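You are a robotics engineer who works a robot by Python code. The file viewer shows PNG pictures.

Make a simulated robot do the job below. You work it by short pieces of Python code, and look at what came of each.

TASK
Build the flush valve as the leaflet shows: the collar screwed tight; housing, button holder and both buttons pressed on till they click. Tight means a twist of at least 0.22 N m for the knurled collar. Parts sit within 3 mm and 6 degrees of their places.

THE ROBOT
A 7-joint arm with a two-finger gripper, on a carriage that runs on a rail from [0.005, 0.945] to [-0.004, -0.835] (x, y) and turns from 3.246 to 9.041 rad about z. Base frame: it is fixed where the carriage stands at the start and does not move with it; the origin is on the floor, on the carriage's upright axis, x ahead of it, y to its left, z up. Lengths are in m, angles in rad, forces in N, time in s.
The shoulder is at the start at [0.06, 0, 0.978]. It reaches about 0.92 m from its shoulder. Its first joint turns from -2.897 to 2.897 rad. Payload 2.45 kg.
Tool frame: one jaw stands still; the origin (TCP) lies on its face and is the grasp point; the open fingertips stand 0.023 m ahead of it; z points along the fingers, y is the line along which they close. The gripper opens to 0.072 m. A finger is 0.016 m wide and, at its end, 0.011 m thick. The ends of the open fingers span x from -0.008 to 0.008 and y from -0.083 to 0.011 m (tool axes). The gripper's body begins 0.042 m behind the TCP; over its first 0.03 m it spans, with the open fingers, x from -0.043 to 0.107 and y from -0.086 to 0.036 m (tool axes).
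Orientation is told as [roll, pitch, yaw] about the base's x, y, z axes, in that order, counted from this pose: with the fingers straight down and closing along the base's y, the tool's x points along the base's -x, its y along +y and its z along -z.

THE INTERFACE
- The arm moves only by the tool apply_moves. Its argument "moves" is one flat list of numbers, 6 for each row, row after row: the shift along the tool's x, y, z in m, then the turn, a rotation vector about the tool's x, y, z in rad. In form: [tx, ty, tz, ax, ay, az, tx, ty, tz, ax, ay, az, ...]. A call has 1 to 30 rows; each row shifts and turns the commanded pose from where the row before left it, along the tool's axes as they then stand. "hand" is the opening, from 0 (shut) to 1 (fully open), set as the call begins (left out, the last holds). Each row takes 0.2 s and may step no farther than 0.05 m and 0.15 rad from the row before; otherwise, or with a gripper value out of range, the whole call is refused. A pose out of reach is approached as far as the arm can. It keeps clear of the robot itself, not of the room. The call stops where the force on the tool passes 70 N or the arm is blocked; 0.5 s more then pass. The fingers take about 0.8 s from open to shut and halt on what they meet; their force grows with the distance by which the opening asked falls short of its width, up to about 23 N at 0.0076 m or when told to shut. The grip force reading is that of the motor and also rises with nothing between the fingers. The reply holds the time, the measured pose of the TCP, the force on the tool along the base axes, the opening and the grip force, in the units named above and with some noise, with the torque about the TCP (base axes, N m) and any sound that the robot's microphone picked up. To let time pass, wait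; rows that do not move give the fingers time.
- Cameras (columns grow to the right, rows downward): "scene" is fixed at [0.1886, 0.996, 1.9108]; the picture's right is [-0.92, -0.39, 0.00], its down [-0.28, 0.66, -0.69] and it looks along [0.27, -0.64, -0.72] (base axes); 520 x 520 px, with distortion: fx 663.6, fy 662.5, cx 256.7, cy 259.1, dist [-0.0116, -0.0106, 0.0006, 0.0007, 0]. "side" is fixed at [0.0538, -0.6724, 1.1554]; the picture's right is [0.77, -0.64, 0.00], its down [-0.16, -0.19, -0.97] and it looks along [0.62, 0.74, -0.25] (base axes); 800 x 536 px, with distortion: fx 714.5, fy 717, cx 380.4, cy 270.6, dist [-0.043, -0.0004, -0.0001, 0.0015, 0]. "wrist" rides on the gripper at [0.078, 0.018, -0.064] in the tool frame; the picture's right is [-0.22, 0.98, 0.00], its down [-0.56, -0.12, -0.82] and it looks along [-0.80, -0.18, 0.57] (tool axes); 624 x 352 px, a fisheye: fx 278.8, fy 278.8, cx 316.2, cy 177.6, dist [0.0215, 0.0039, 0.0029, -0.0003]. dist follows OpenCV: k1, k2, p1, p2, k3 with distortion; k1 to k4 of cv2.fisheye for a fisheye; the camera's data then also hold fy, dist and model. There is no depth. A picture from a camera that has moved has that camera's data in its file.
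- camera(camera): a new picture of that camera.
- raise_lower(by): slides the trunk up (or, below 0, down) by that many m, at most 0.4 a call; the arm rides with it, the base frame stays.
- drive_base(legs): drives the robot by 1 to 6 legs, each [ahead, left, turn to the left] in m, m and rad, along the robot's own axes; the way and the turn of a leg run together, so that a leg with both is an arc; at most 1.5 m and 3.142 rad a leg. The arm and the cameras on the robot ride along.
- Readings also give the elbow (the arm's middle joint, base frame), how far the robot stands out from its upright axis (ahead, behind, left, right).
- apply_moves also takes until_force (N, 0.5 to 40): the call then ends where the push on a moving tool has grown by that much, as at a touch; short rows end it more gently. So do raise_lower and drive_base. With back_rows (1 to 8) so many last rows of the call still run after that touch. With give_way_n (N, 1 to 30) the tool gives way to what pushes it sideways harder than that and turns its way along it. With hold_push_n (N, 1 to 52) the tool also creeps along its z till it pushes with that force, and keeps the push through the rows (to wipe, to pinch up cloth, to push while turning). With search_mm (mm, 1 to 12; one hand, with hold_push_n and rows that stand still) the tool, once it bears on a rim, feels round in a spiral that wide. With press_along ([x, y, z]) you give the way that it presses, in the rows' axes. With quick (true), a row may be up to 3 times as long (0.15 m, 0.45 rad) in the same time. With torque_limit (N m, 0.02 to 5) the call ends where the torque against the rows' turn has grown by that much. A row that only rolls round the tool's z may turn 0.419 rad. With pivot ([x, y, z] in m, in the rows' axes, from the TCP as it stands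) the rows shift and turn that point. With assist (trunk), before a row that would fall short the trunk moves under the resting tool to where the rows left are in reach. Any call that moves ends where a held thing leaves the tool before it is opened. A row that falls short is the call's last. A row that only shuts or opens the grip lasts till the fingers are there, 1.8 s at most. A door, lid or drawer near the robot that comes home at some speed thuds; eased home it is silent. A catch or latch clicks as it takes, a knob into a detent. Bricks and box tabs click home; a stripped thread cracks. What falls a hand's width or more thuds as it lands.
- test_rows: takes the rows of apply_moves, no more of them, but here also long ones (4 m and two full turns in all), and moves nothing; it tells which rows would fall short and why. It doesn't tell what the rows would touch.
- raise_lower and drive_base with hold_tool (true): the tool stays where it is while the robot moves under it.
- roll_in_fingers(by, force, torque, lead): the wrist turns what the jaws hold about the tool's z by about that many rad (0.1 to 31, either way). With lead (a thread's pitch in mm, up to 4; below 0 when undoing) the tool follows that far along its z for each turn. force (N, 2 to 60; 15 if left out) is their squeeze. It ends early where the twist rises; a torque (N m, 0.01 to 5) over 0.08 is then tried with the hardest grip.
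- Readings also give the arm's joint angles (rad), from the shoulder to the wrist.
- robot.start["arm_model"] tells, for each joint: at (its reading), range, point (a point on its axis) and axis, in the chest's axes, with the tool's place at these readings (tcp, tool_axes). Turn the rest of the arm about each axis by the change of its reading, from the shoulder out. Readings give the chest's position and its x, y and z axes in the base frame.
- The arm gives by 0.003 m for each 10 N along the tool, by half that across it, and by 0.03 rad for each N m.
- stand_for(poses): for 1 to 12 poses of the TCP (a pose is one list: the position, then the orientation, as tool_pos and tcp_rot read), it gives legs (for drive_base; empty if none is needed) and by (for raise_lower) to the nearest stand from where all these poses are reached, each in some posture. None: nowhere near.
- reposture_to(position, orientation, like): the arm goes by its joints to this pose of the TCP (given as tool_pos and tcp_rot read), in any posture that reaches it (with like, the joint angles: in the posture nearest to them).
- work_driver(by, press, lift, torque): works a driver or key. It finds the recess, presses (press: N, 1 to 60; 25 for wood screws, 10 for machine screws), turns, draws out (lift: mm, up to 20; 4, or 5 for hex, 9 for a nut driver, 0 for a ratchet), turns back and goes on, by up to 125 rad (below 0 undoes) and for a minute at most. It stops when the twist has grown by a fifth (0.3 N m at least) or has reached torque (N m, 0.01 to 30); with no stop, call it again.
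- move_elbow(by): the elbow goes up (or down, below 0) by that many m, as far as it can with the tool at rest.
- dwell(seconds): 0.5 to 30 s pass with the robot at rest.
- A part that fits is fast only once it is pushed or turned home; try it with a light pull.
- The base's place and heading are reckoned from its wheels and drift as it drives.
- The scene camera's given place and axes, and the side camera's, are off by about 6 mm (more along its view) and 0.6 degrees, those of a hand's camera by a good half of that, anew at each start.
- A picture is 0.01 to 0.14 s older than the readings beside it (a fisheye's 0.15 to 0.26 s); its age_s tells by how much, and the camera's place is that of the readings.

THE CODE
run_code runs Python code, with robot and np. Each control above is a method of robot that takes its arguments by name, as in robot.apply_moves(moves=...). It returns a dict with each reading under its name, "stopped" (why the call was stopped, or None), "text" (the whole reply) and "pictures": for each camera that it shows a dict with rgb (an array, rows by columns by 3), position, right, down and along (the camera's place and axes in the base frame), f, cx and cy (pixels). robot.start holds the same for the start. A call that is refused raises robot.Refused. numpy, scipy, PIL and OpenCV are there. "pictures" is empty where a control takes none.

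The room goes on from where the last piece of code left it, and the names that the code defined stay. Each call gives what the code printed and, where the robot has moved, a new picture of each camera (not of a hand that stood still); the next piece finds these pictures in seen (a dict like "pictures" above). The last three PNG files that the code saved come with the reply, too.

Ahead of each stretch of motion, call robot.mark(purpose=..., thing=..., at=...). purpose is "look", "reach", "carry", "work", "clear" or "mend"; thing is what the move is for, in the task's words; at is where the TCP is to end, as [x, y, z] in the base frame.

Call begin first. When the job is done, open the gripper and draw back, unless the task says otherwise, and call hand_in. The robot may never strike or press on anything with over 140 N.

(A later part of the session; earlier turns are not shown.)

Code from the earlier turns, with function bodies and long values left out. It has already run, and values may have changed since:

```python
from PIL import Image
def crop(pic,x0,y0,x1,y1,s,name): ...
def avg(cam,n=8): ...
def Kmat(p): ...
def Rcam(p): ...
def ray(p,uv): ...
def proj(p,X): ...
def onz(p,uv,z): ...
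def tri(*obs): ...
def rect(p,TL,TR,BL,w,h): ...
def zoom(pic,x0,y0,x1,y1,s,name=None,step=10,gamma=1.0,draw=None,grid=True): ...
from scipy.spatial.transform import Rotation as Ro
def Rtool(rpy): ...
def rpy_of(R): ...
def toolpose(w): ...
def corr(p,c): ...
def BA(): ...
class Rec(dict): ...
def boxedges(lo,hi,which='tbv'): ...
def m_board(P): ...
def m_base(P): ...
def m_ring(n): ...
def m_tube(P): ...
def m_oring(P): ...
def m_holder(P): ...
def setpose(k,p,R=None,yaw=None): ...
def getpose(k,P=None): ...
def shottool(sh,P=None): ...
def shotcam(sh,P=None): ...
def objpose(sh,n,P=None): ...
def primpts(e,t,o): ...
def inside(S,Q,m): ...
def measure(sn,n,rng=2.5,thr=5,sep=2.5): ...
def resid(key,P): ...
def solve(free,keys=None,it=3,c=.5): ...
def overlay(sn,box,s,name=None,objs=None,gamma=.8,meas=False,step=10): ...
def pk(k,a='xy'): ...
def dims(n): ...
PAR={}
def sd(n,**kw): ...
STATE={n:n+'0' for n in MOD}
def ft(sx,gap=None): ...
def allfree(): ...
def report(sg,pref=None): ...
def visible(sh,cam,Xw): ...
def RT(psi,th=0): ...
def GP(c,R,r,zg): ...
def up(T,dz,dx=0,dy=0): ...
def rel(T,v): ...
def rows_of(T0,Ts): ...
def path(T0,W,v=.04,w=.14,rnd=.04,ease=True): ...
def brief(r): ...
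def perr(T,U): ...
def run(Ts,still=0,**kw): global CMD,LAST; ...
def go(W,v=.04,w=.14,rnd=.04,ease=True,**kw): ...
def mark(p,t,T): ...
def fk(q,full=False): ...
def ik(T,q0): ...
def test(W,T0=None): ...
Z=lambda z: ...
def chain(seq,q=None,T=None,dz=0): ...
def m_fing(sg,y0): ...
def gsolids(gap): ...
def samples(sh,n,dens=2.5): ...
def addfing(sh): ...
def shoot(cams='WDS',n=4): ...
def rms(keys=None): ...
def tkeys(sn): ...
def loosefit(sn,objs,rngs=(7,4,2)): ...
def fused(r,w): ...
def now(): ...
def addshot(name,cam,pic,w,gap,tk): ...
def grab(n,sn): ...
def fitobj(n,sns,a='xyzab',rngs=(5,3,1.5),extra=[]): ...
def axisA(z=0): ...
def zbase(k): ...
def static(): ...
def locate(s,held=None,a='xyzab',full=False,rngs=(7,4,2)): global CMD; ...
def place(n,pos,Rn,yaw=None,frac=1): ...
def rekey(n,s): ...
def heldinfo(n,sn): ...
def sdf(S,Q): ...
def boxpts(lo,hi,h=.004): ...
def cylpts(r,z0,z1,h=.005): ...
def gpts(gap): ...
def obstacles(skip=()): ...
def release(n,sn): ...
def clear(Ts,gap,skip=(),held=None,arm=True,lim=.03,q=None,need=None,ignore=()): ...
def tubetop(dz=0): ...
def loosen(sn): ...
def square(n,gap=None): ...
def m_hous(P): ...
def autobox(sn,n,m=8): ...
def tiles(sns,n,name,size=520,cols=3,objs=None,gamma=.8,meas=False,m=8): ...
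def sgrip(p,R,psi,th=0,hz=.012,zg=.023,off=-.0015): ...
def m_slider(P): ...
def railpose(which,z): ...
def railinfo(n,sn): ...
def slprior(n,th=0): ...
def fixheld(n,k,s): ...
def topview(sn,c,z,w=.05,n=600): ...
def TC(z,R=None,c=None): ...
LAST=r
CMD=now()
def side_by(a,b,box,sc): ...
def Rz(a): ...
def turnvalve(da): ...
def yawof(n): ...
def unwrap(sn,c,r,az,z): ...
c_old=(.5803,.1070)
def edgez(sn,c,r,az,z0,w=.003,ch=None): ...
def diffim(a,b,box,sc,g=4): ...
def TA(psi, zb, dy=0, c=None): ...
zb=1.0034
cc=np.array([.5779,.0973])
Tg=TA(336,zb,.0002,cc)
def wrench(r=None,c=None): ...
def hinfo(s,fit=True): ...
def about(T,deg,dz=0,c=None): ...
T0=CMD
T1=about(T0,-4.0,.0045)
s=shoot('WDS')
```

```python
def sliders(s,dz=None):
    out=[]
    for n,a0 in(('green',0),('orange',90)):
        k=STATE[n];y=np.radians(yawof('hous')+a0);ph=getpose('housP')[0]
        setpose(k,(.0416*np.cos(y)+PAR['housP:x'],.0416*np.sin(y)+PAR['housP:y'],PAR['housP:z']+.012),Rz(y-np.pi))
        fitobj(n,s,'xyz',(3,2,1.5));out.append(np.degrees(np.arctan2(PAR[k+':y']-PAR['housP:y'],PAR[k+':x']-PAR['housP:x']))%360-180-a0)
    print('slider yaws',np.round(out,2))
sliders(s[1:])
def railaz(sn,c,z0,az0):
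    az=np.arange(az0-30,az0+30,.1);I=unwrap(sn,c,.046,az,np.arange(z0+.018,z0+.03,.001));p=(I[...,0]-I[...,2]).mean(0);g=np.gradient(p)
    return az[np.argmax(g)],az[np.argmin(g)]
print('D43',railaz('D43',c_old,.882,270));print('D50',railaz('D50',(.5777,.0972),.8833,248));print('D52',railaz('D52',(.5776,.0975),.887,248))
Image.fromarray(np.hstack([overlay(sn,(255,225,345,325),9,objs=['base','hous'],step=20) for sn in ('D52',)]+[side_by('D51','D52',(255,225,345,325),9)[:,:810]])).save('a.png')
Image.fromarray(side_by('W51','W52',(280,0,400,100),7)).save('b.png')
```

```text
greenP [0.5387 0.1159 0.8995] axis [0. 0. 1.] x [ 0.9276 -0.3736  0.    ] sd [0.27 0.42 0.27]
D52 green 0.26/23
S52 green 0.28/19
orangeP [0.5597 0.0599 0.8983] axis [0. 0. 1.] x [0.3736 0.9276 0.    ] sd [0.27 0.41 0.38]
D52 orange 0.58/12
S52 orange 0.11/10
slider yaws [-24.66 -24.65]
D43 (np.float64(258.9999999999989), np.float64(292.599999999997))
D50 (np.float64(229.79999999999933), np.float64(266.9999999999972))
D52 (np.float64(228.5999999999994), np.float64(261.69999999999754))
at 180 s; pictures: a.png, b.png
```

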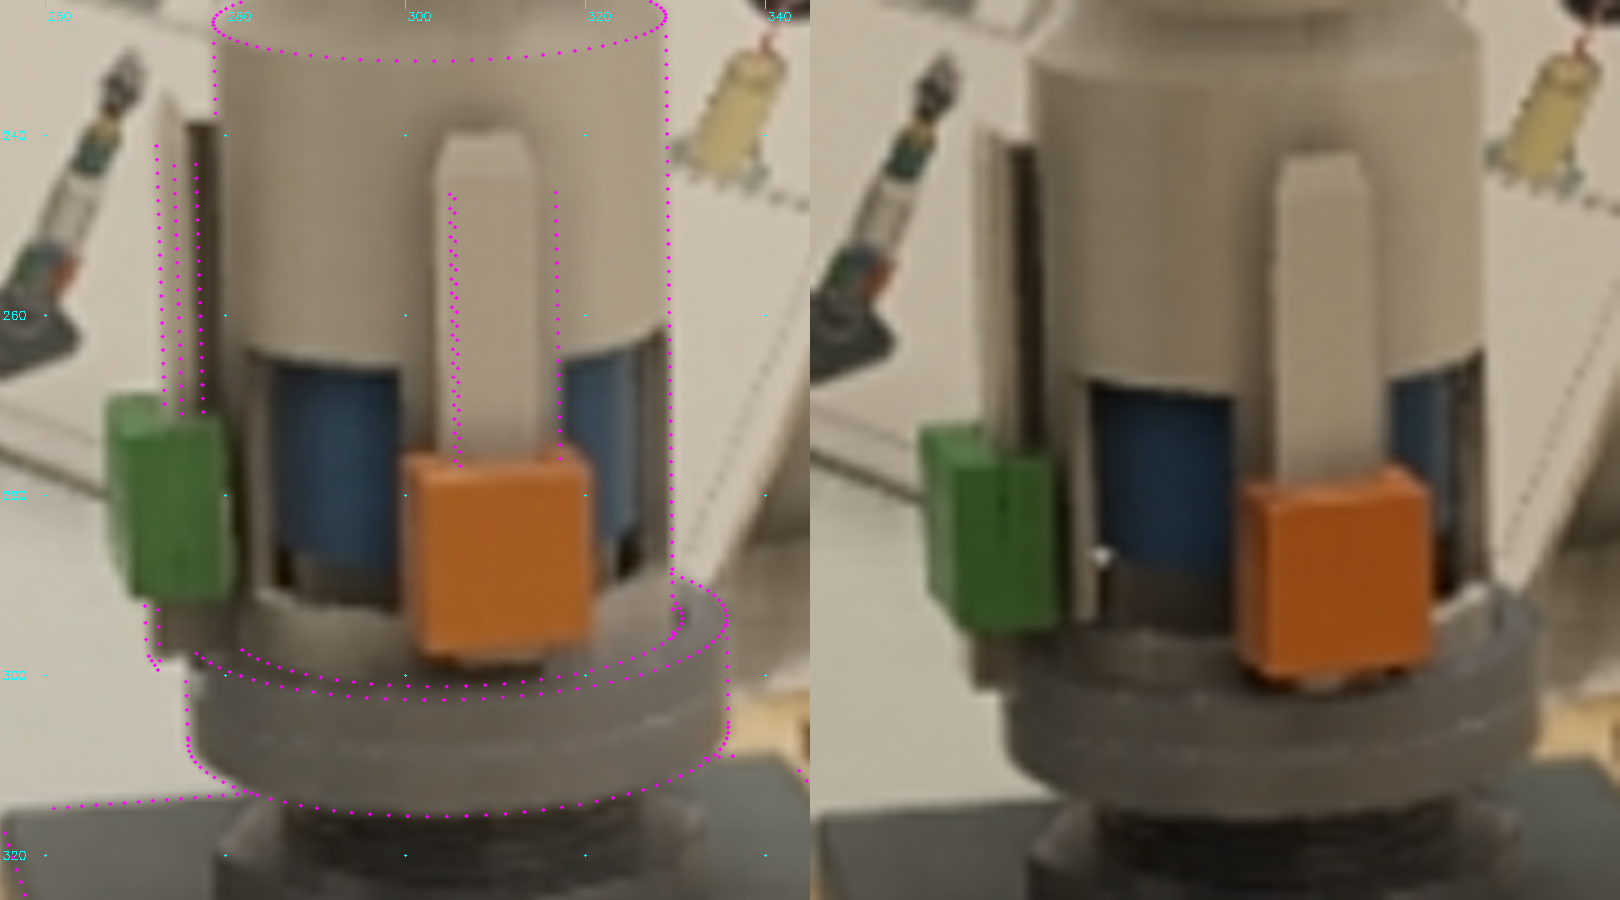

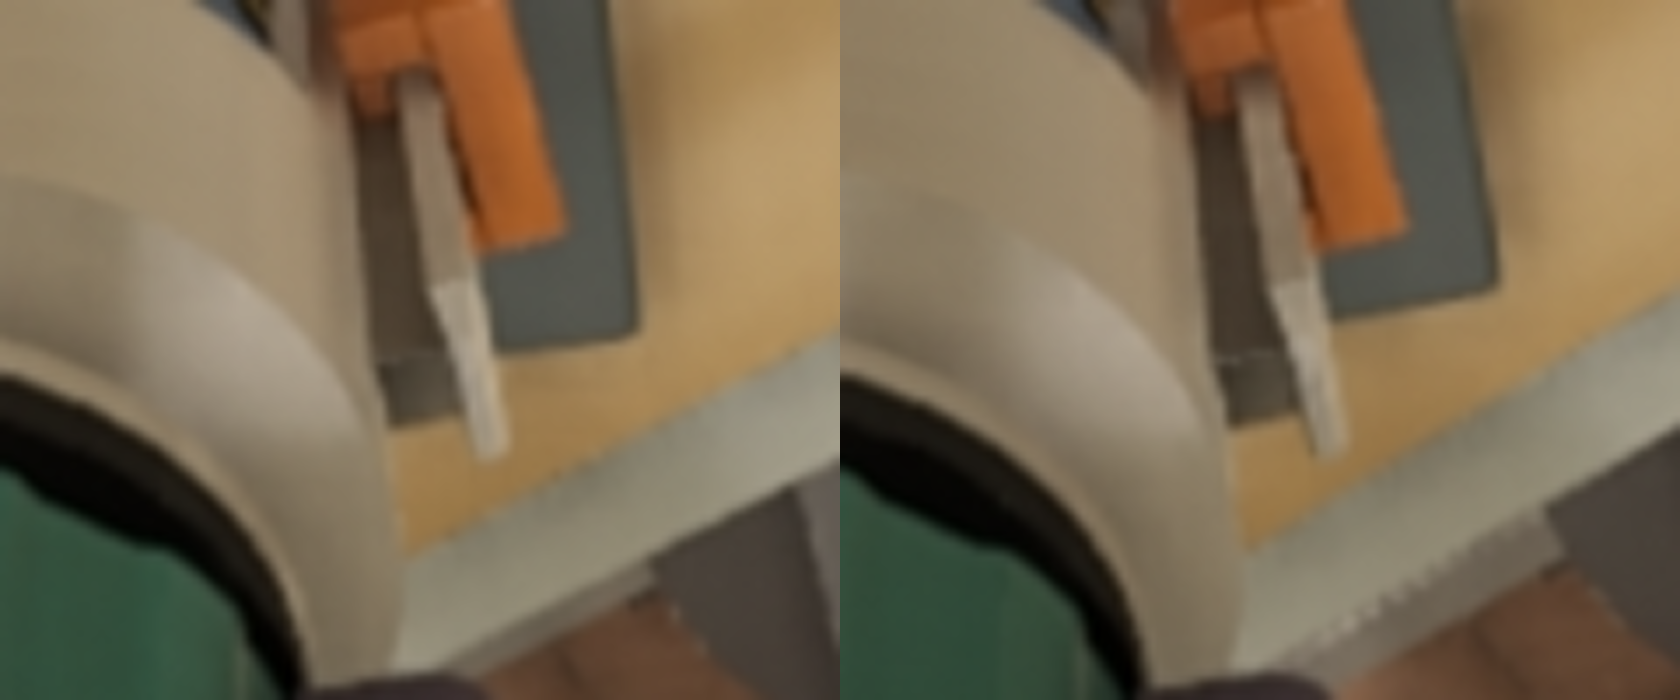

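```python
setpose('housP',(0,0,.0506),yaw=np.radians(180-24.8)) 
print(yawof('hous'))
if abs(yawof('hous')-155.2)>1: setpose('housP',(0,0,.0506),Rz(np.radians(155.2)))
mark('mend','housing',up(T1,-.006))
run([up(T1,-d) for d in np.arange(.001,.0111,.001)],until_force=8)
wrench();s=shoot('WDS');hinfo(s);sliders(s[1:])
```

```text
155.2
| time_s: 182.4 ; tool_pos: [0.5643, 0.0739, 1.0275] ; tcp_rot: [0.001, 0.005, 2.649] ; wrist_force: [0.2, 0.6, 0.3] ; moment: [0.02, -0.03, 0.02] ; finger_gap: 0.054 ; grasp_force: 22.8 ; joint angles: [0.283, 0.618, 0.623, 1.758, -0.735, 1.063, -2.403] ; joints allow a turn about the tool's z of: [6.283, -0.698] ; stopped in row 10: the force on the tool changed by as much as was asked; the commanded pose now lies on the row's line, as far along as the tool got
  err mm/mrad [-0.96  0.55  4.59] [3.3 0.7 4. ] stopped: stopped in row 10: the force on the tool changed by as much as was asked; the commanded pose now lies on the row's line, as far along as the tool got
F [0.2 0.6 0.3] M axis [ 0.013 -0.026  0.017]
['W53', 'D53', 'S53']
base0 [0.5776 0.0973 0.8332] axis [0. 0. 1.] x [ 0.9059 -0.4234  0.    ] sd [0.13 0.16 3.47]
D53 base 0.32/134
S53 base 0.10/119
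housP [0.5769 0.0977 0.882 ] axis [0. 0. 1.] x [-0.8993  0.4374  0.    ] sd [0.19 0.29 0.2  6.32]
D53 hous 0.13/66
S53 hous 0.18/36
hous yaw -25.94 base -25.05 window top 931.64 (home 931.8)
greenP [0.54   0.1157 0.8937] axis [0. 0. 1.] x [ 0.8993 -0.4374  0.    ] sd [0.34 0.52 0.28]
D53 green 0.23/14
S53 green 0.52/22
orangeP [0.5595 0.0589 0.8941] axis [0. 0. 1.] x [0.4374 0.8993 0.    ] sd [0.25 0.39 0.33]
D53 orange 0.26/12
S53 orange 0.11/10
slider yaws [-26.01 -24.26]
at 182 s; pictures: scene, wrist, side
```

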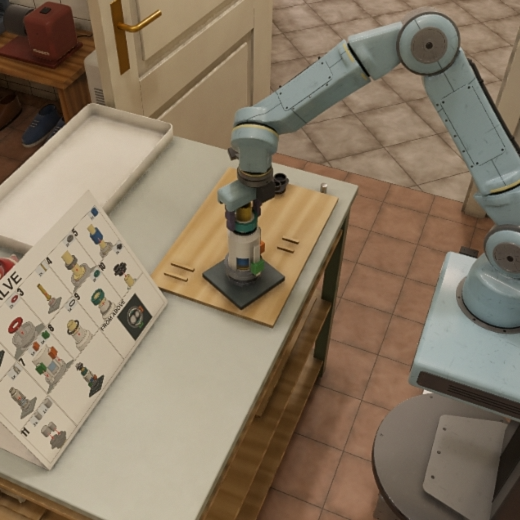

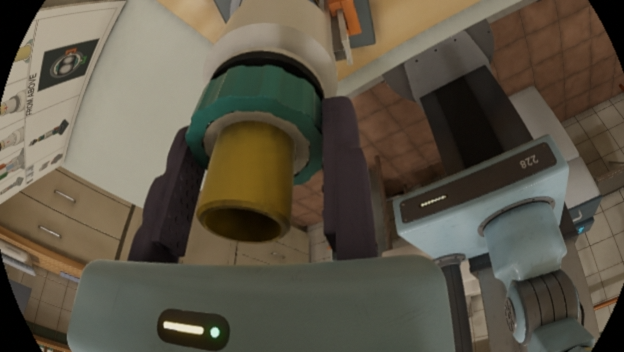

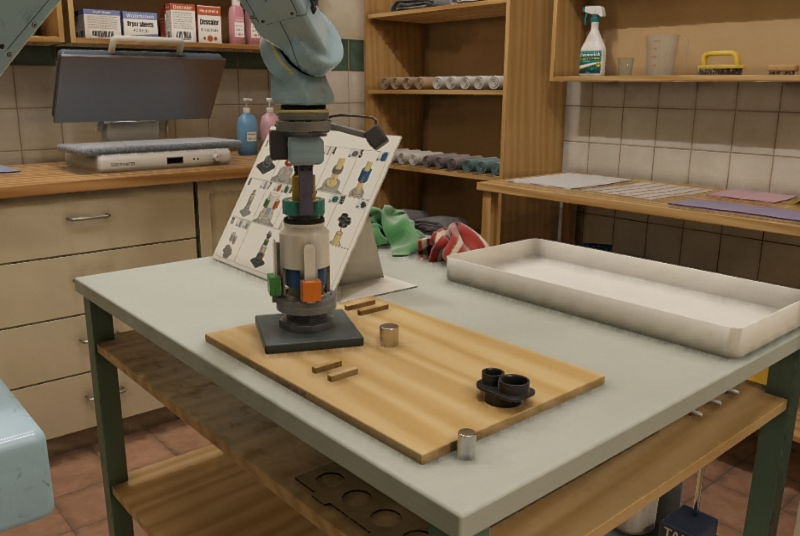

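```python
print(CMD[0]);T2=CMD
mark('mend','housing',T2)
run([up(T2,-d) for d in (.0015,.003,.0045,.006)],still=2)
wrench();s=shoot('WDS');hinfo(s)
```

```text
[0.5639 0.074  1.0272]
| time_s: 183.7 ; tool_pos: [0.5644, 0.0739, 1.0273] ; tcp_rot: [-0.004, 0.007, 2.65] ; wrist_force: [-1.3, 0.6, 11.6] ; mean force: [-0.8, -0.4, 11.72] ; moment: [0.08, -0.06, 0.01] ; finger_gap: 0.054 ; grasp_force: 22.7 ; joint angles: [0.284, 0.62, 0.623, 1.758, -0.733, 1.058, -2.402] ; joints allow a turn about the tool's z of: [6.283, -0.698]
  err mm/mrad [0.1  0.22 5.52] [ 3.5 -3.6  0.4] stopped: None
F [-0.8  -0.4  11.72] M axis [-0.194  0.098 -0.003]
['W54', 'D54', 'S54']
base0 [0.5776 0.0973 0.8332] axis [0. 0. 1.] x [ 0.906  -0.4233  0.    ] sd [0.13 0.15 3.46]
D54 base 0.32/138
S54 base 0.09/119
housP [0.5769 0.0976 0.8821] axis [0. 0. 1.] x [-0.8988  0.4383  0.    ] sd [0.18 0.28 0.19 6.42]
D54 hous 0.12/70
S54 hous 0.17/35
hous yaw -26.0 base -25.04 window top 931.67 (home 931.8)
at 184 s; pictures: scene, wrist, side
```

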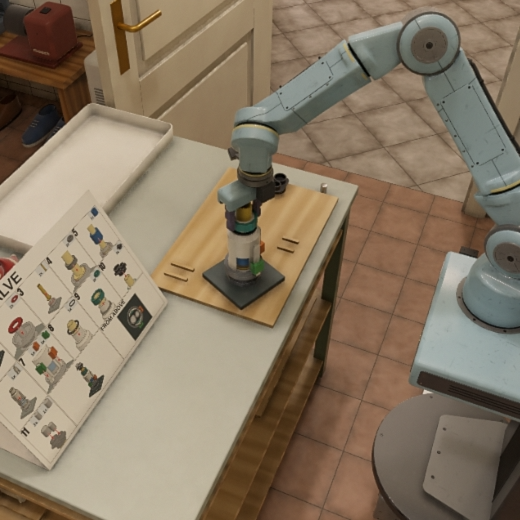

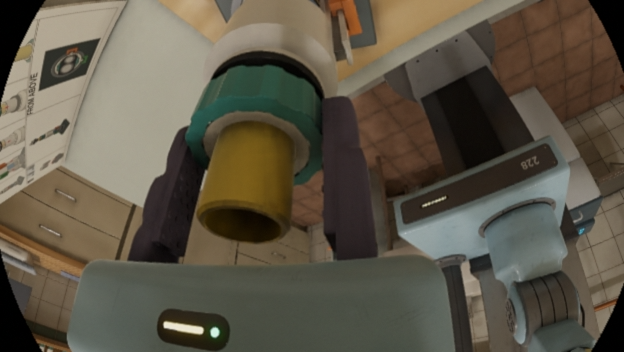

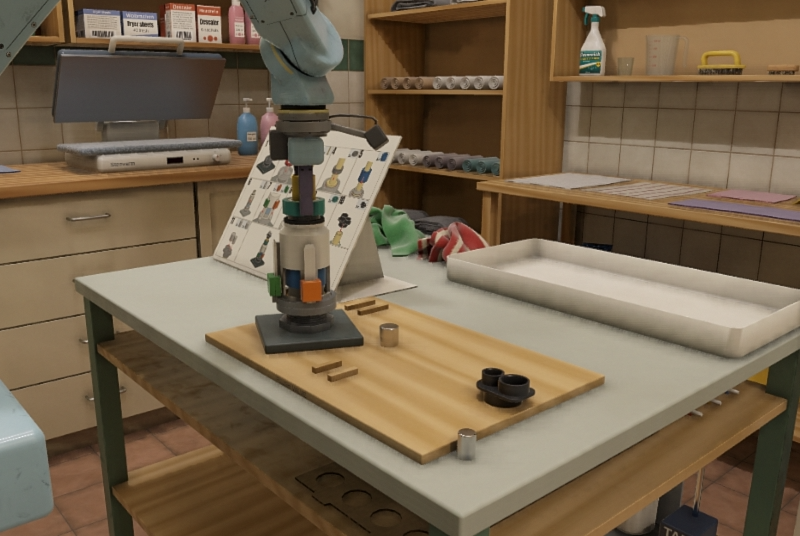

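```python
run([up(T2,-d) for d in (.0075,.009,.0105)],still=2)
wrench();s=shoot('WDS');hinfo(s)
```

```text
| time_s: 184.8 ; tool_pos: [0.5645, 0.0735, 1.0252] ; tcp_rot: [-0.011, 0.009, 2.649] ; wrist_force: [-1.8, 0.9, 18.9] ; mean force: [-1.94, 0.42, 18.4] ; moment: [0.26, -0.14, 0.02] ; finger_gap: 0.054 ; grasp_force: 22.5 ; joint angles: [0.288, 0.621, 0.625, 1.763, -0.73, 1.042, -2.396] ; joints allow a turn about the tool's z of: [6.283, -0.873]
  err mm/mrad [ 0.6  -0.22  8.23] [ 8.4 -8.8 -0.3] stopped: None
F [-1.94  0.42 18.4 ] M axis [-0.178  0.107 -0.032]
['W55', 'D55', 'S55']
base0 [0.5776 0.0973 0.8332] axis [0. 0. 1.] x [ 0.9063 -0.4227  0.    ] sd [0.13 0.16 3.46]
D55 base 0.33/137
S55 base 0.09/120
housP [0.5768 0.0974 0.8822] axis [0. 0. 1.] x [-0.8993  0.4372  0.    ] sd [0.18 0.28 0.18 6.66]
D55 hous 0.14/66
S55 hous 0.20/36
hous yaw -25.93 base -25.0 window top 931.77 (home 931.8)
at 185 s; pictures: scene, wrist, side
```

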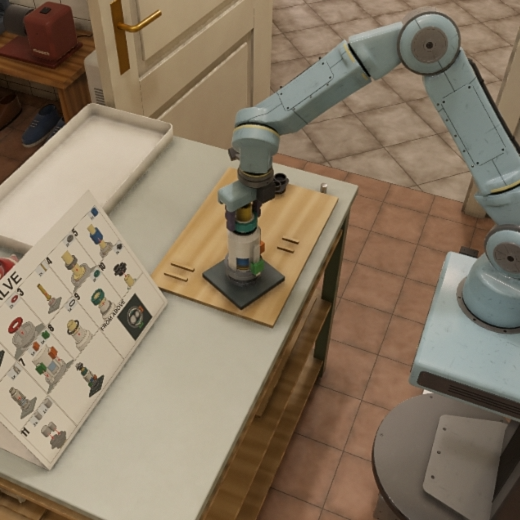

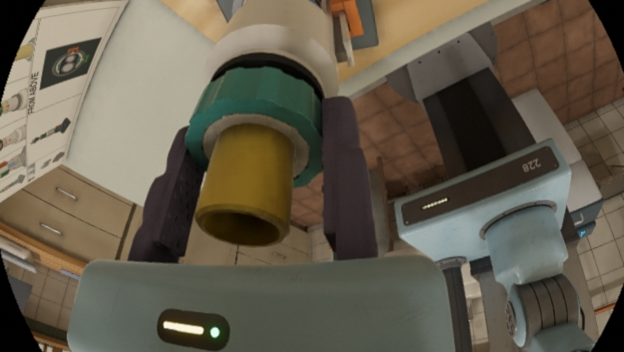

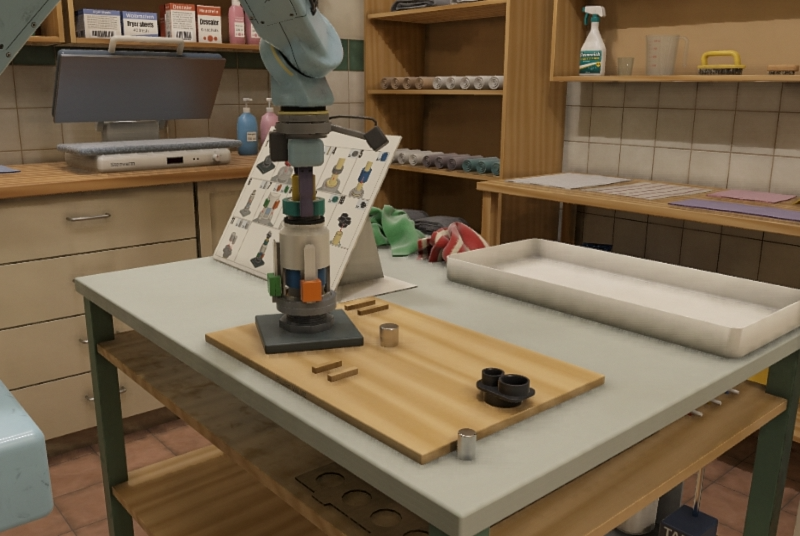

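```python
T3=up(T2,-.002,.0004,-.0003)
mark('mend','housing',up(T3,.003))
run([up(T3,d) for d in (-.005,-.002,0,.0015,.003)],still=2)
wrench();s=shoot('WDS');hinfo(s)
```

```text
| time_s: 186.3 ; tool_pos: [0.5654, 0.073, 1.0283] ; tcp_rot: [-0.004, 0.007, 2.649] ; wrist_force: [0.5, 1.0, -1.1] ; mean force: [0.92, 0.58, -1.01] ; moment: [0.14, -0.13, 0.0] ; finger_gap: 0.054 ; grasp_force: 22.7 ; joint angles: [0.286, 0.614, 0.625, 1.759, -0.731, 1.059, -2.403] ; joints allow a turn about the tool's z of: [6.283, -0.698]
  err mm/mrad [ 0.25 -0.42  0.4 ] [ 3.5 -4.2 -0.1] stopped: None
F [ 0.92  0.58 -1.01] M axis [ 0.165 -0.143  0.015]
['W56', 'D56', 'S56']
base0 [0.5775 0.0973 0.8332] axis [0. 0. 1.] x [ 0.9061 -0.4232  0.    ] sd [0.13 0.16 3.47]
D56 base 0.30/138
S56 base 0.10/118
housP [0.577  0.0967 0.8835] axis [0. 0. 1.] x [-0.9021  0.4315  0.    ] sd [0.19 0.28 0.24 6.31]
D56 hous 0.23/71
S56 hous 0.21/37
hous yaw -25.56 base -25.03 window top 934.53 (home 931.8)
at 186 s; pictures: scene, wrist, side
```

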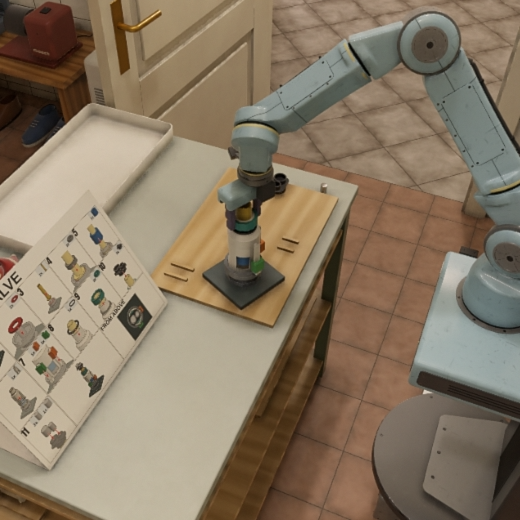

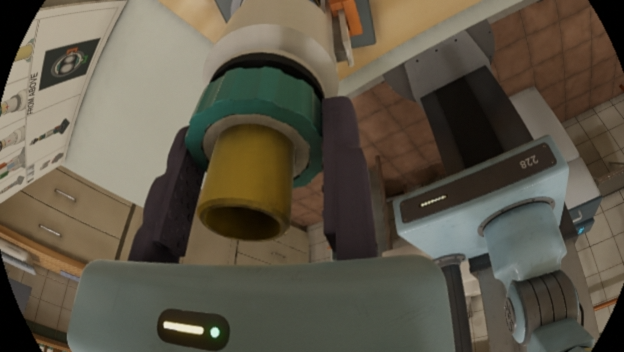

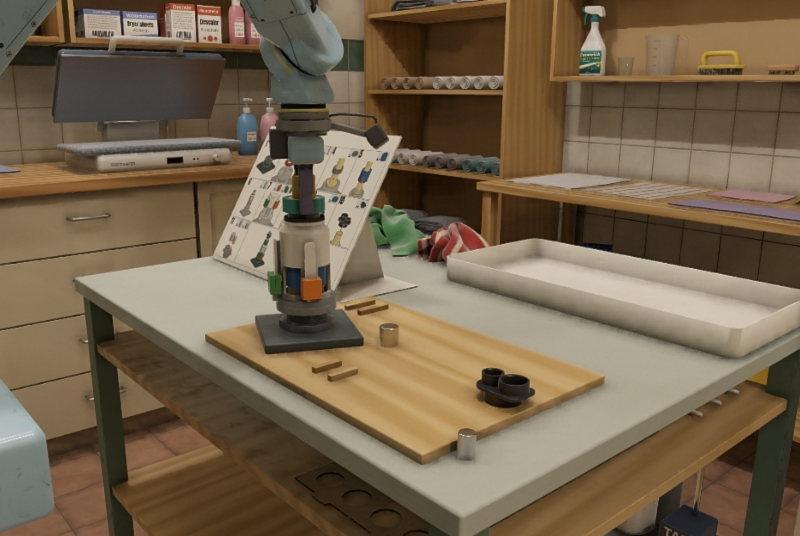

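```python
T4=up(T3,.019)
mark('mend','housing',T4)
run([up(T3,d) for d in (.006,.010,.014,.017,.019)],still=2)
wrench()
for n in ('hous','green','orange','collar','oring'): print(n,PAR[STATE[n]+':z'])
def sethz(z):
    PAR['housP:z']=z-PAR['board0:z']
    for n in('green','orange'): PAR[STATE[n]+':z']=PAR['housP:z']+.012
    PAR['oringP:z']=PAR['housP:z']+.109;PAR[STATE['collar']+':z']=PAR['housP:z']+colrel
colrel=1.0034-.8833
sethz(.882+.0187)
s=shoot('WDS');hinfo(s)
fitobj('hous',s[1:],'xyzabc',(3,2,1.5));sliders(s[1:]);fitobj('tube',s[1:],'xyz',(3,2,1.5));fitobj('collar',s[1:],'xyz',(3,2,1.5))
Image.fromarray(overlay(s[1],(250,140,360,330),6,objs=['base','hous','tube','collar'],step=20)).save('a.png')
```

```text
| time_s: 187.8 ; tool_pos: [0.5646, 0.0744, 1.0448] ; tcp_rot: [0.001, 0.004, 2.649] ; wrist_force: [0.6, 0.9, -0.7] ; mean force: [0.09, -0.21, -0.86] ; moment: [-0.05, 0.03, -0.03] ; finger_gap: 0.0536 ; grasp_force: 22.0 ; joint angles: [0.29, 0.595, 0.634, 1.735, -0.728, 1.114, -2.436] ; joints allow a turn about the tool's z of: [6.283, -0.698]
  err mm/mrad [0.05 0.42 0.86] [-0.1  1.3 -0.7] stopped: None
F [ 0.09 -0.21 -0.86] M axis [-0.03   0.019 -0.025]
hous 0.05199386336201947
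green 0.062200054401008335
orange 0.06259269340279427
collar 0.17217136339247763
oring 0.16070644552391547
['W57', 'D57', 'S57']
base0 [0.5776 0.0973 0.8332] axis [0. 0. 1.] x [ 0.9061 -0.423   0.    ] sd [0.12 0.15 3.46]
D57 base 0.29/141
S57 base 0.09/116
housP [0.5775 0.097  0.9011] axis [0. 0. 1.] x [-0.9043  0.4268  0.    ] sd [0.16 0.23 0.16 5.8 ]
D57 hous 0.22/93
S57 hous 0.32/52
hous yaw -25.27 base -25.02 window top 950.71 (home 931.8)
housP [0.5777 0.0961 0.9011] axis [-0.0032  0.0122  0.9999] x [-0.9047  0.426  -0.0081] sd [0.31 0.41 0.16 5.15 3.13 6.41]
D57 hous 0.21/92
S57 hous 0.22/48
greenP [0.5396 0.1142 0.9124] axis [0. 0. 1.] x [ 0.9047 -0.426   0.    ] sd [0.26 0.41 0.26]
D57 green 0.20/14
S57 green 0.45/18
orangeP [0.5605 0.058  0.9135] axis [0. 0. 1.] x [0.426  0.9047 0.    ] sd [0.33 0.49 0.29]
D57 orange 0.08/12
S57 orange 0.19/10
slider yaws [-25.34 -24.2 ]
tubeP11 [0.5769 0.0965 0.887 ] axis [-0.0002  0.0007  1.    ] x [ 0.7682  0.6402 -0.0003] sd [0.3  0.39 0.2 ]
D57 tube 0.28/32
S57 tube 0.12/9
collarP44 [0.5776 0.098  1.021 ] axis [0. 0. 1.] x [1. 0. 0.] sd [0.32 0.47 0.2 ]
D57 collar 0.27/35
S57 collar 0.44/19
at 188 s; pictures: scene, wrist, side, a.png
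```

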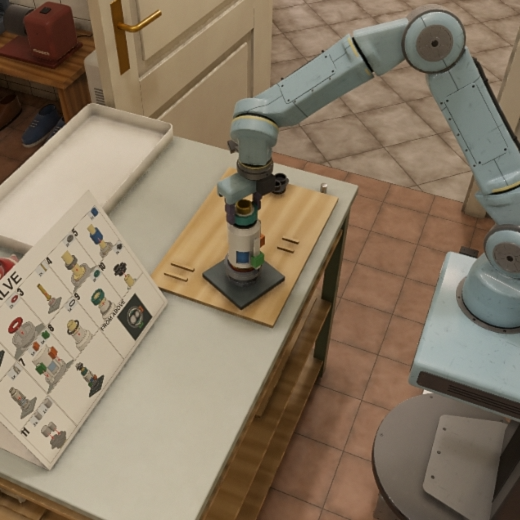

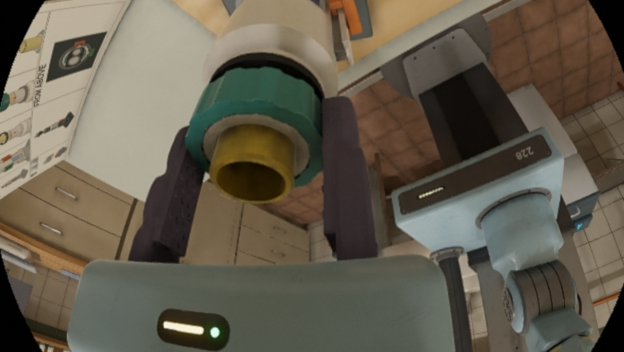

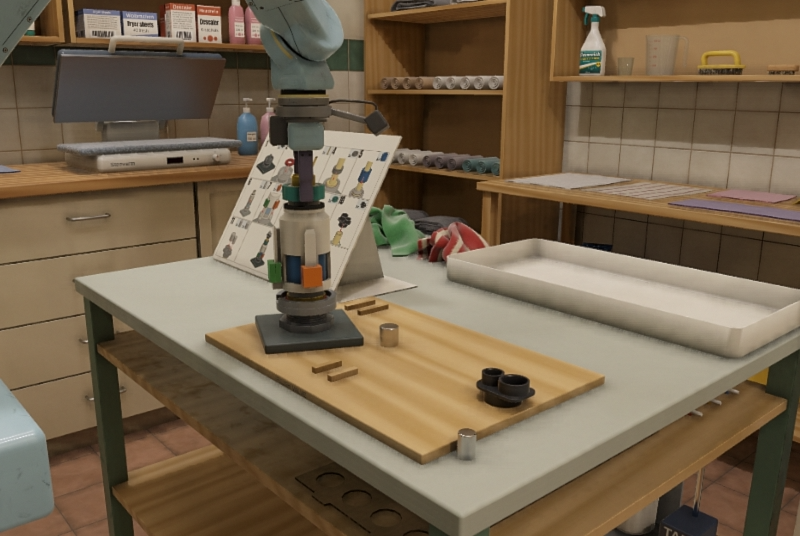

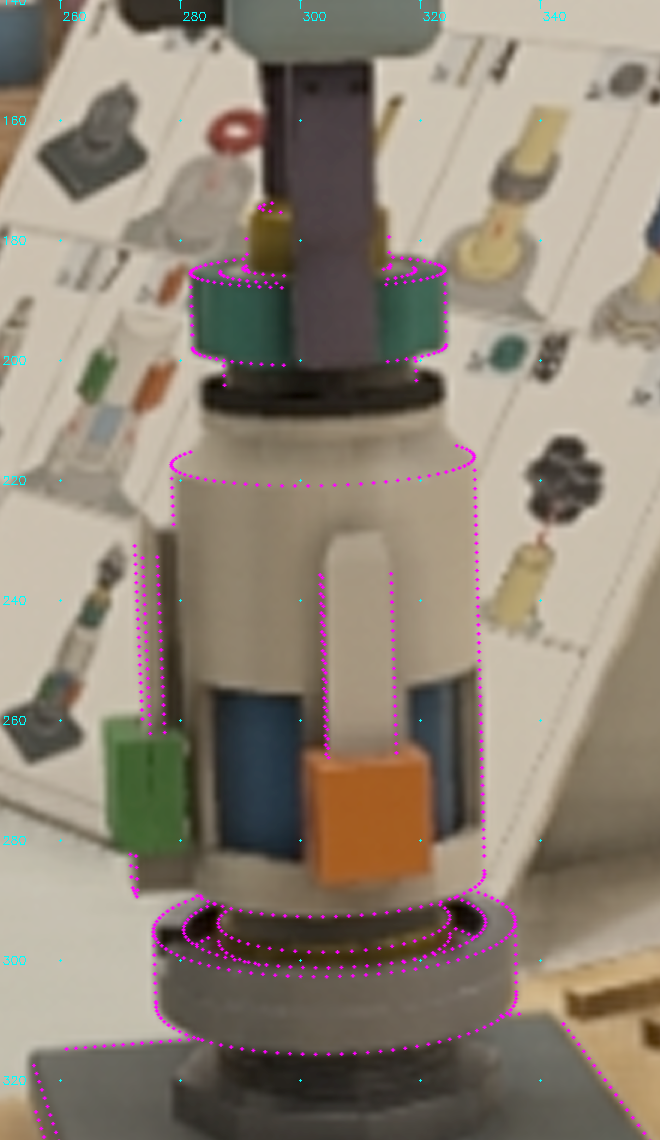

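```python
def tiltabout(T,w,c):
    Q=Ro.from_rotvec(w).as_matrix();c=np.array(c);return (c+Q@(T[0]-c),Q@T[1])
T5=tiltabout(T4,(.008,.002,0),(.5776,.0973,1.0))
mark('mend','housing',up(T5,-.019))
run([up(T5,-d) for d in [.003,.006,.008,.0095]+list(np.arange(.011,.0251,.00125))],until_force=8)
wrench();sethz(.882);PAR['housP:a']=PAR['housP:b']=0;PAR['housP:x']=PAR['housP:y']=0
s=shoot('WDS');hinfo(s)
```

```text
| time_s: 191.6 ; tool_pos: [0.5643, 0.0732, 1.0251] ; tcp_rot: [-0.004, -0.002, 2.649] ; wrist_force: [0.2, 0.1, -0.9] ; moment: [0.03, -0.05, 0.01] ; finger_gap: 0.0536 ; grasp_force: 22.0 ; joint angles: [0.288, 0.623, 0.625, 1.754, -0.728, 1.061, -2.41] ; joints allow a turn about the tool's z of: [6.283, -0.698] ; stopped in row 16: the force on the tool changed by as much as was asked; the commanded pose now lies on the row's line, as far along as the tool got
  err mm/mrad [ 0.08 -0.16  6.32] [-0.3  0.9 -0.2] stopped: stopped in row 16: the force on the tool changed by as much as was asked; the commanded pose now lies on the row's line, as far along as the tool got
F [ 0.2  0.1 -0.9] M axis [ 0.052 -0.062  0.013]
['W58', 'D58', 'S58']
base0 [0.5775 0.0973 0.8332] axis [0. 0. 1.] x [ 0.9061 -0.4231  0.    ] sd [0.13 0.16 3.48]
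D58 base 0.29/134
S58 base 0.10/117
housP [0.5774 0.0972 0.882 ] axis [0. 0. 1.] x [-0.9038  0.4279  0.    ] sd [0.18 0.29 0.2  6.03]
D58 hous 0.17/66
S58 hous 0.21/38
hous yaw -25.33 base -25.03 window top 931.67 (home 931.8)
at 192 s; pictures: scene, wrist, side
```

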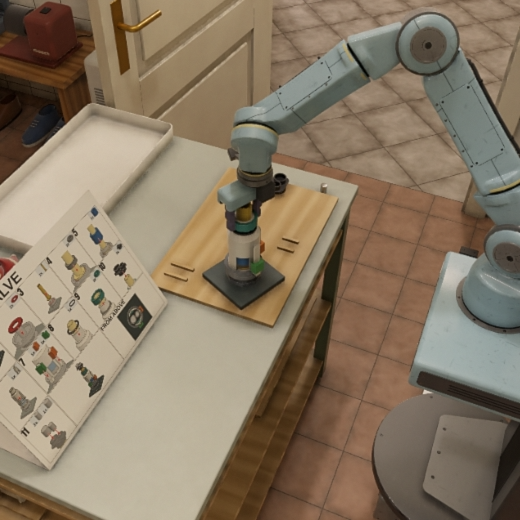

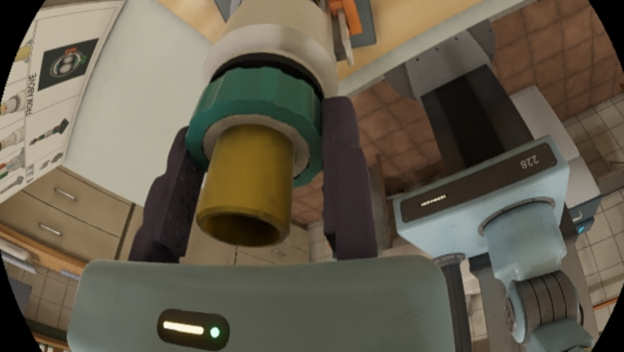

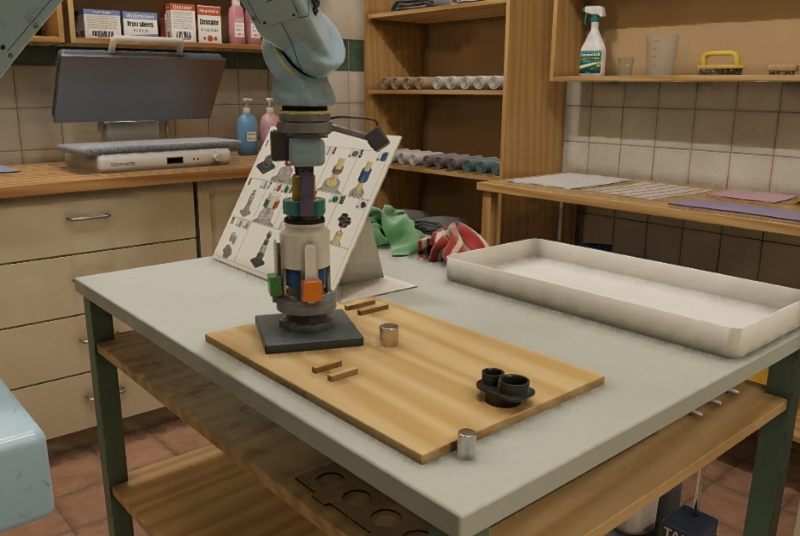

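```python
T6=CMD;print(T6[0])
mark('mend','housing',T6)
run([up(T6,-d) for d in (.002,.004,.006,.008)],still=2)
print(LAST['text'])
wrench();s=shoot('WDS');hinfo(s)
```

```text
[0.5645 0.0732 1.0256]
| time_s: 192.8 ; tool_pos: [0.5647, 0.0721, 1.0251] ; tcp_rot: [-0.017, 0.003, 2.649] ; wrist_force: [-2.7, -0.7, 18.5] ; mean force: [-1.92, 0.09, 17.81] ; moment: [0.23, -0.15, 0.01] ; finger_gap: 0.0536 ; grasp_force: 21.5 ; joint angles: [0.293, 0.623, 0.628, 1.761, -0.723, 1.042, -2.405] ; joints allow a turn about the tool's z of: [6.283, -0.698]
  err mm/mrad [ 0.3  -0.66  7.62] [ 8.5 -9.3  0.7] stopped: None
time_s: 192.8
tool_pos: [0.5647, 0.0721, 1.0251]
tcp_rot: [-0.017, 0.003, 2.649]
wrist_force: [-2.7, -0.7, 18.5]
mean force: [-1.92, 0.09, 17.81]
moment: [0.23, -0.15, 0.01]
finger_gap: 0.0536
grasp_force: 21.5
joint angles: [0.293, 0.623, 0.628, 1.761, -0.723, 1.042, -2.405]
elbow: [0.3181, -0.0549, 1.3745]
joints allow a turn about the tool's z of: [6.283, -0.698]
trunk travel left (down, up): [-0.551, 0.039]
robot x, y, heading: [-0.0055, -0.0025, -0.002]
stands out: [0.652, 0.228, 1.155, 1.046]
chest position: [-0.0009, 0.0004, 1.0681]
chest axes: [[1.0, 0.0001, 0.001], [-0.0001, 1.0, 0.0001], [-0.001, -0.0001, 1.0]]
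F [-1.92  0.09 17.81] M axis [-0.219  0.085 -0.04 ]
['W59', 'D59', 'S59']
base0 [0.5776 0.0973 0.8332] axis [0. 0. 1.] x [ 0.9062 -0.4229  0.    ] sd [0.13 0.16 3.49]
D59 base 0.32/135
S59 base 0.09/118
housP [0.5773 0.0971 0.8817] axis [0. 0. 1.] x [-0.9027  0.4303  0.    ] sd [0.18 0.29 0.23 6.38]
D59 hous 0.19/70
S59 hous 0.14/35
hous yaw -25.49 base -25.02 window top 931.65 (home 931.8)
at 193 s; pictures: scene, wrist, side
```

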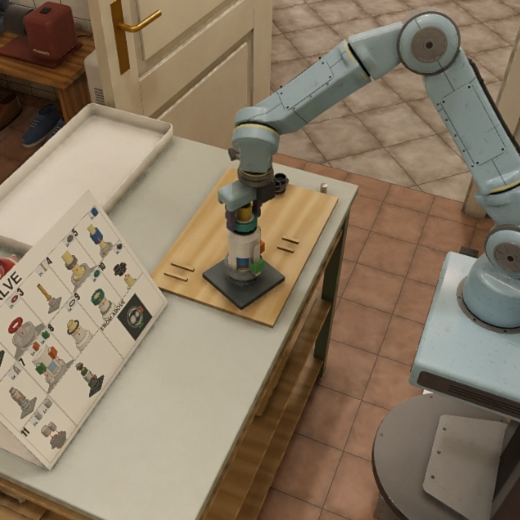

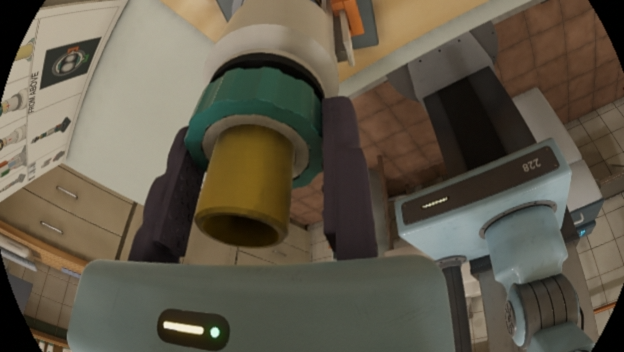

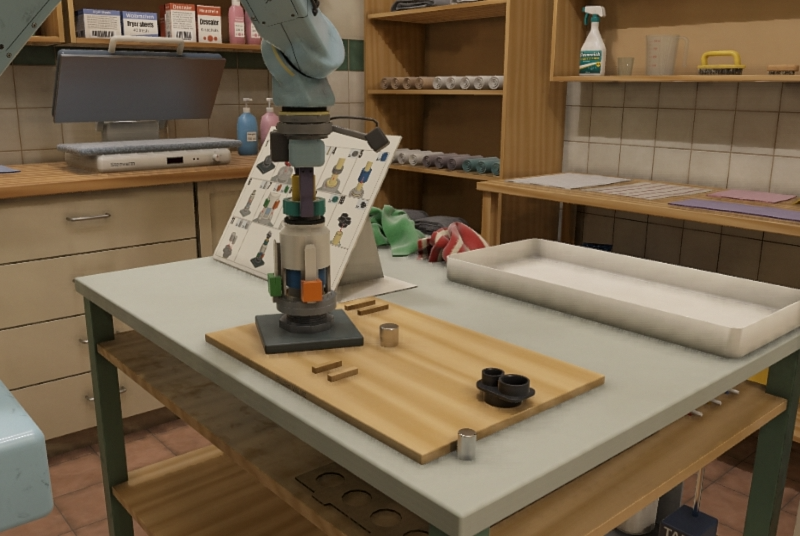

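```python
Csave=CMD
locate(['W58','D58','S58']);Tv=CMD;CMD=Csave
cc=getpose('base0')[0][:2]
ax=(np.r_[cc,1.01]-Tv[0])@Tv[1];print('axis in tool',ax,'tilt',Tv[1][:,2], 'Tv-T6',Tv[0]-T6[0])
# work in the vision frame: commanded pose is now 8 mm under Tv
CMD=up(Tv,-.008)
PITCH=.003
Ta=up(Tv,-.002)
mark('work','knurled collar',about(Ta,-300,-.0025))
run([up(Tv,-.005),Ta])
run([about(Ta,-a,-PITCH*a/360) for a in np.r_[3,np.arange(9,90.1,8.1)]],until_force=6,torque_limit=.35)
wrench();s=shoot('WDS');hinfo(s)
```

```text
loose [ 0.22  0.27  0.21 -0.66  1.75 -2.01]

t58: 0=0.0002(0.1) 1=0.0003(0.1) 2=0.0002(0.1) 3=-0.0006(0.6) 4=0.0016(0.7) 5=-0.0015(1.5) 
D58 base 0.30/134, hous 0.23/66, ffix 0.33/18
S58 base 0.10/117, hous 0.18/38
W58 board 0.23/61, base 0.15/34, tube 0.99/72, hous 0.35/120, oring 0.62/52, orange 0.68/26, collar 0.87/82
vision-cmd [0.18 0.29 8.15] [-0.6  1.6 -1.5]
axis in tool [ 0.0001 -0.027   0.0158] tilt [-0.0008  0.0041 -1.    ] Tv-T6 [0.0002 0.0003 0.0002]
| time_s: 193.4 ; tool_pos: [0.565, 0.0721, 1.0253] ; tcp_rot: [-0.013, 0.002, 2.651] ; wrist_force: [-0.7, 0.7, 4.7] ; moment: [0.2, -0.11, 0.05] ; finger_gap: 0.0536 ; grasp_force: 22.3 ; joint angles: [0.291, 0.621, 0.627, 1.759, -0.724, 1.049, -2.407] ; joints allow a turn about the tool's z of: [6.283, -0.698]
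  err mm/mrad [ 0.65 -1.03  1.82] [ 6.4 -8.2  3.1] stopped: None
| time_s: 196.3 ; tool_pos: [0.5541, 0.111, 1.0242] ; tcp_rot: [-0.012, -0.006, 1.077] ; wrist_force: [-1.5, -0.2, 4.4] ; moment: [-0.05, 0.05, -0.03] ; finger_gap: 0.0536 ; grasp_force: 21.8 ; joint angles: [-0.035, 0.546, 0.258, 1.78, -0.445, 0.963, -0.949] ; joints allow a turn about the tool's z of: [6.109, -2.443]
  err mm/mrad [0.08 0.18 1.49] [ -2.2 -10.    0.4] stopped: None
F [-1.5 -0.2  4.4] M axis [ 0.01   0.153 -0.005]
['W60', 'D60', 'S60']
base0 [0.5776 0.0973 0.8332] axis [0. 0. 1.] x [ 0.9062 -0.4229  0.    ] sd [0.13 0.16 3.47]
D60 base 0.31/135
S60 base 0.12/119
housP [0.5779 0.097  0.8821] axis [0. 0. 1.] x [-0.9083  0.4184  0.    ] sd [0.18 0.27 0.16 7.42]
D60 hous 0.17/80
S60 hous 0.30/43
hous yaw -24.73 base -25.02 window top 931.66 (home 931.8)
at 196 s; pictures: scene, wrist, side
```

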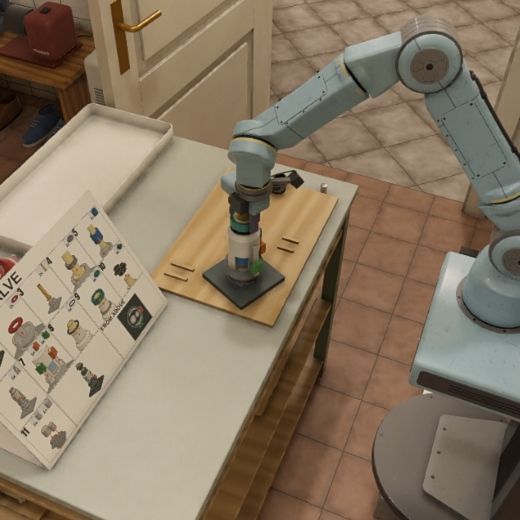

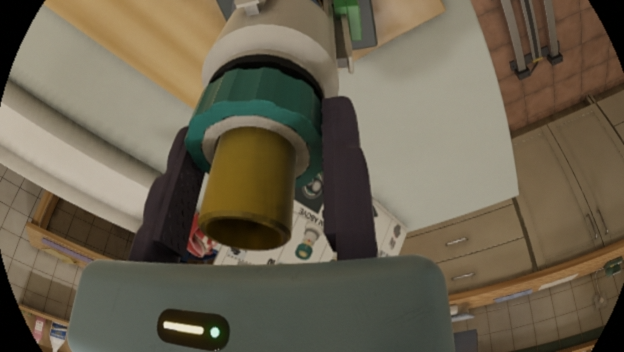

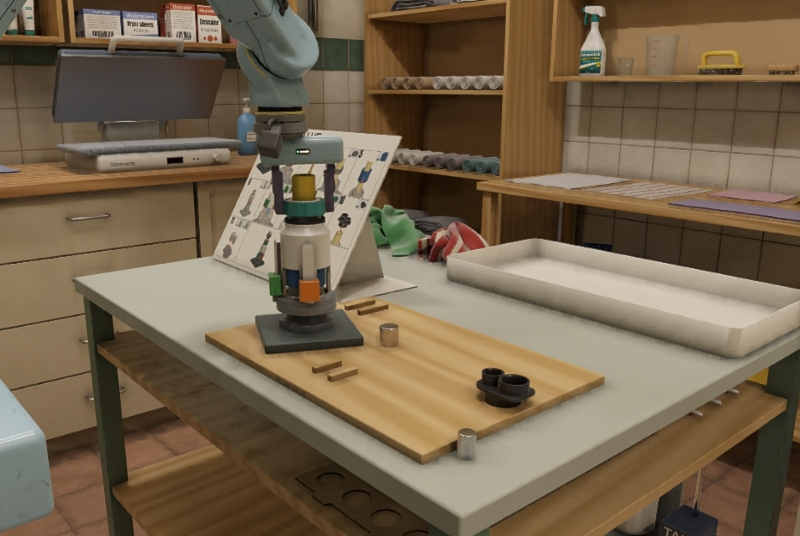

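```python
Ts=[about(Ta,-a,-PITCH*a/360) for a in np.r_[94,np.linspace(102,300,25)]]
clear(Ts,.054,skip=('collar','oring','hous'),need=.004)
run(Ts,until_force=7,torque_limit=.35)
wrench();s=shoot('WDS');hinfo(s)
PAR[STATE['collar']+':z']=1.0020-.0027-PAR['board0:z'];PAR[STATE['collar']+':x']=PAR[STATE['collar']+':y']=0
fitobj('collar',s[1:],'xyz',(3,2,1.5))
tiles(s,'collar','a.png',objs=['collar','tube','hous'],m=20)
```

```text
q [-0.61  0.72 -0.73  1.65  0.24  1.16  1.96] ikerr 0.000 minq6 0.97 n 26 fmov-tube 10.4@13; ffix-tube 11.3@25; body-tube 11.5@25; box-tube 22.4@25
| time_s: 201.9 ; tool_pos: [0.5916, 0.073, 1.0227] ; tcp_rot: [-0.004, 0.007, -2.585] ; wrist_force: [0.7, -0.7, 4.9] ; moment: [0.07, 0.04, 0.01] ; finger_gap: 0.0536 ; grasp_force: 22.0 ; joint angles: [-0.602, 0.714, -0.724, 1.655, 0.239, 1.157, 1.951] ; joints allow a turn about the tool's z of: [2.443, -5.934]
  err mm/mrad [-0.49 -1.15  1.42] [ 5.9 -6.2  3.7] stopped: None
F [ 0.7 -0.7  4.9] M axis [-0.049 -0.029  0.017]
['W61', 'D61', 'S61']
base0 [0.5777 0.0973 0.8332] axis [0. 0. 1.] x [ 0.9066 -0.422   0.    ] sd [0.13 0.16 3.55]
D61 base 0.30/133
S61 base 0.11/115
housP [0.5774 0.0963 0.882 ] axis [0. 0. 1.] x [-0.9063  0.4227  0.    ] sd [0.18 0.28 0.19 8.13]
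D61 hous 0.22/78
S61 hous 0.25/38
hous yaw -25.0 base -24.96 window top 931.69 (home 931.8)
collarP44 [0.5773 0.0968 0.9996] axis [0. 0. 1.] x [1. 0. 0.] sd [0.21 0.33 0.21]
D61 collar 0.23/23
S61 collar 0.21/23
at 202 s; pictures: scene, wrist, side, a.png
```

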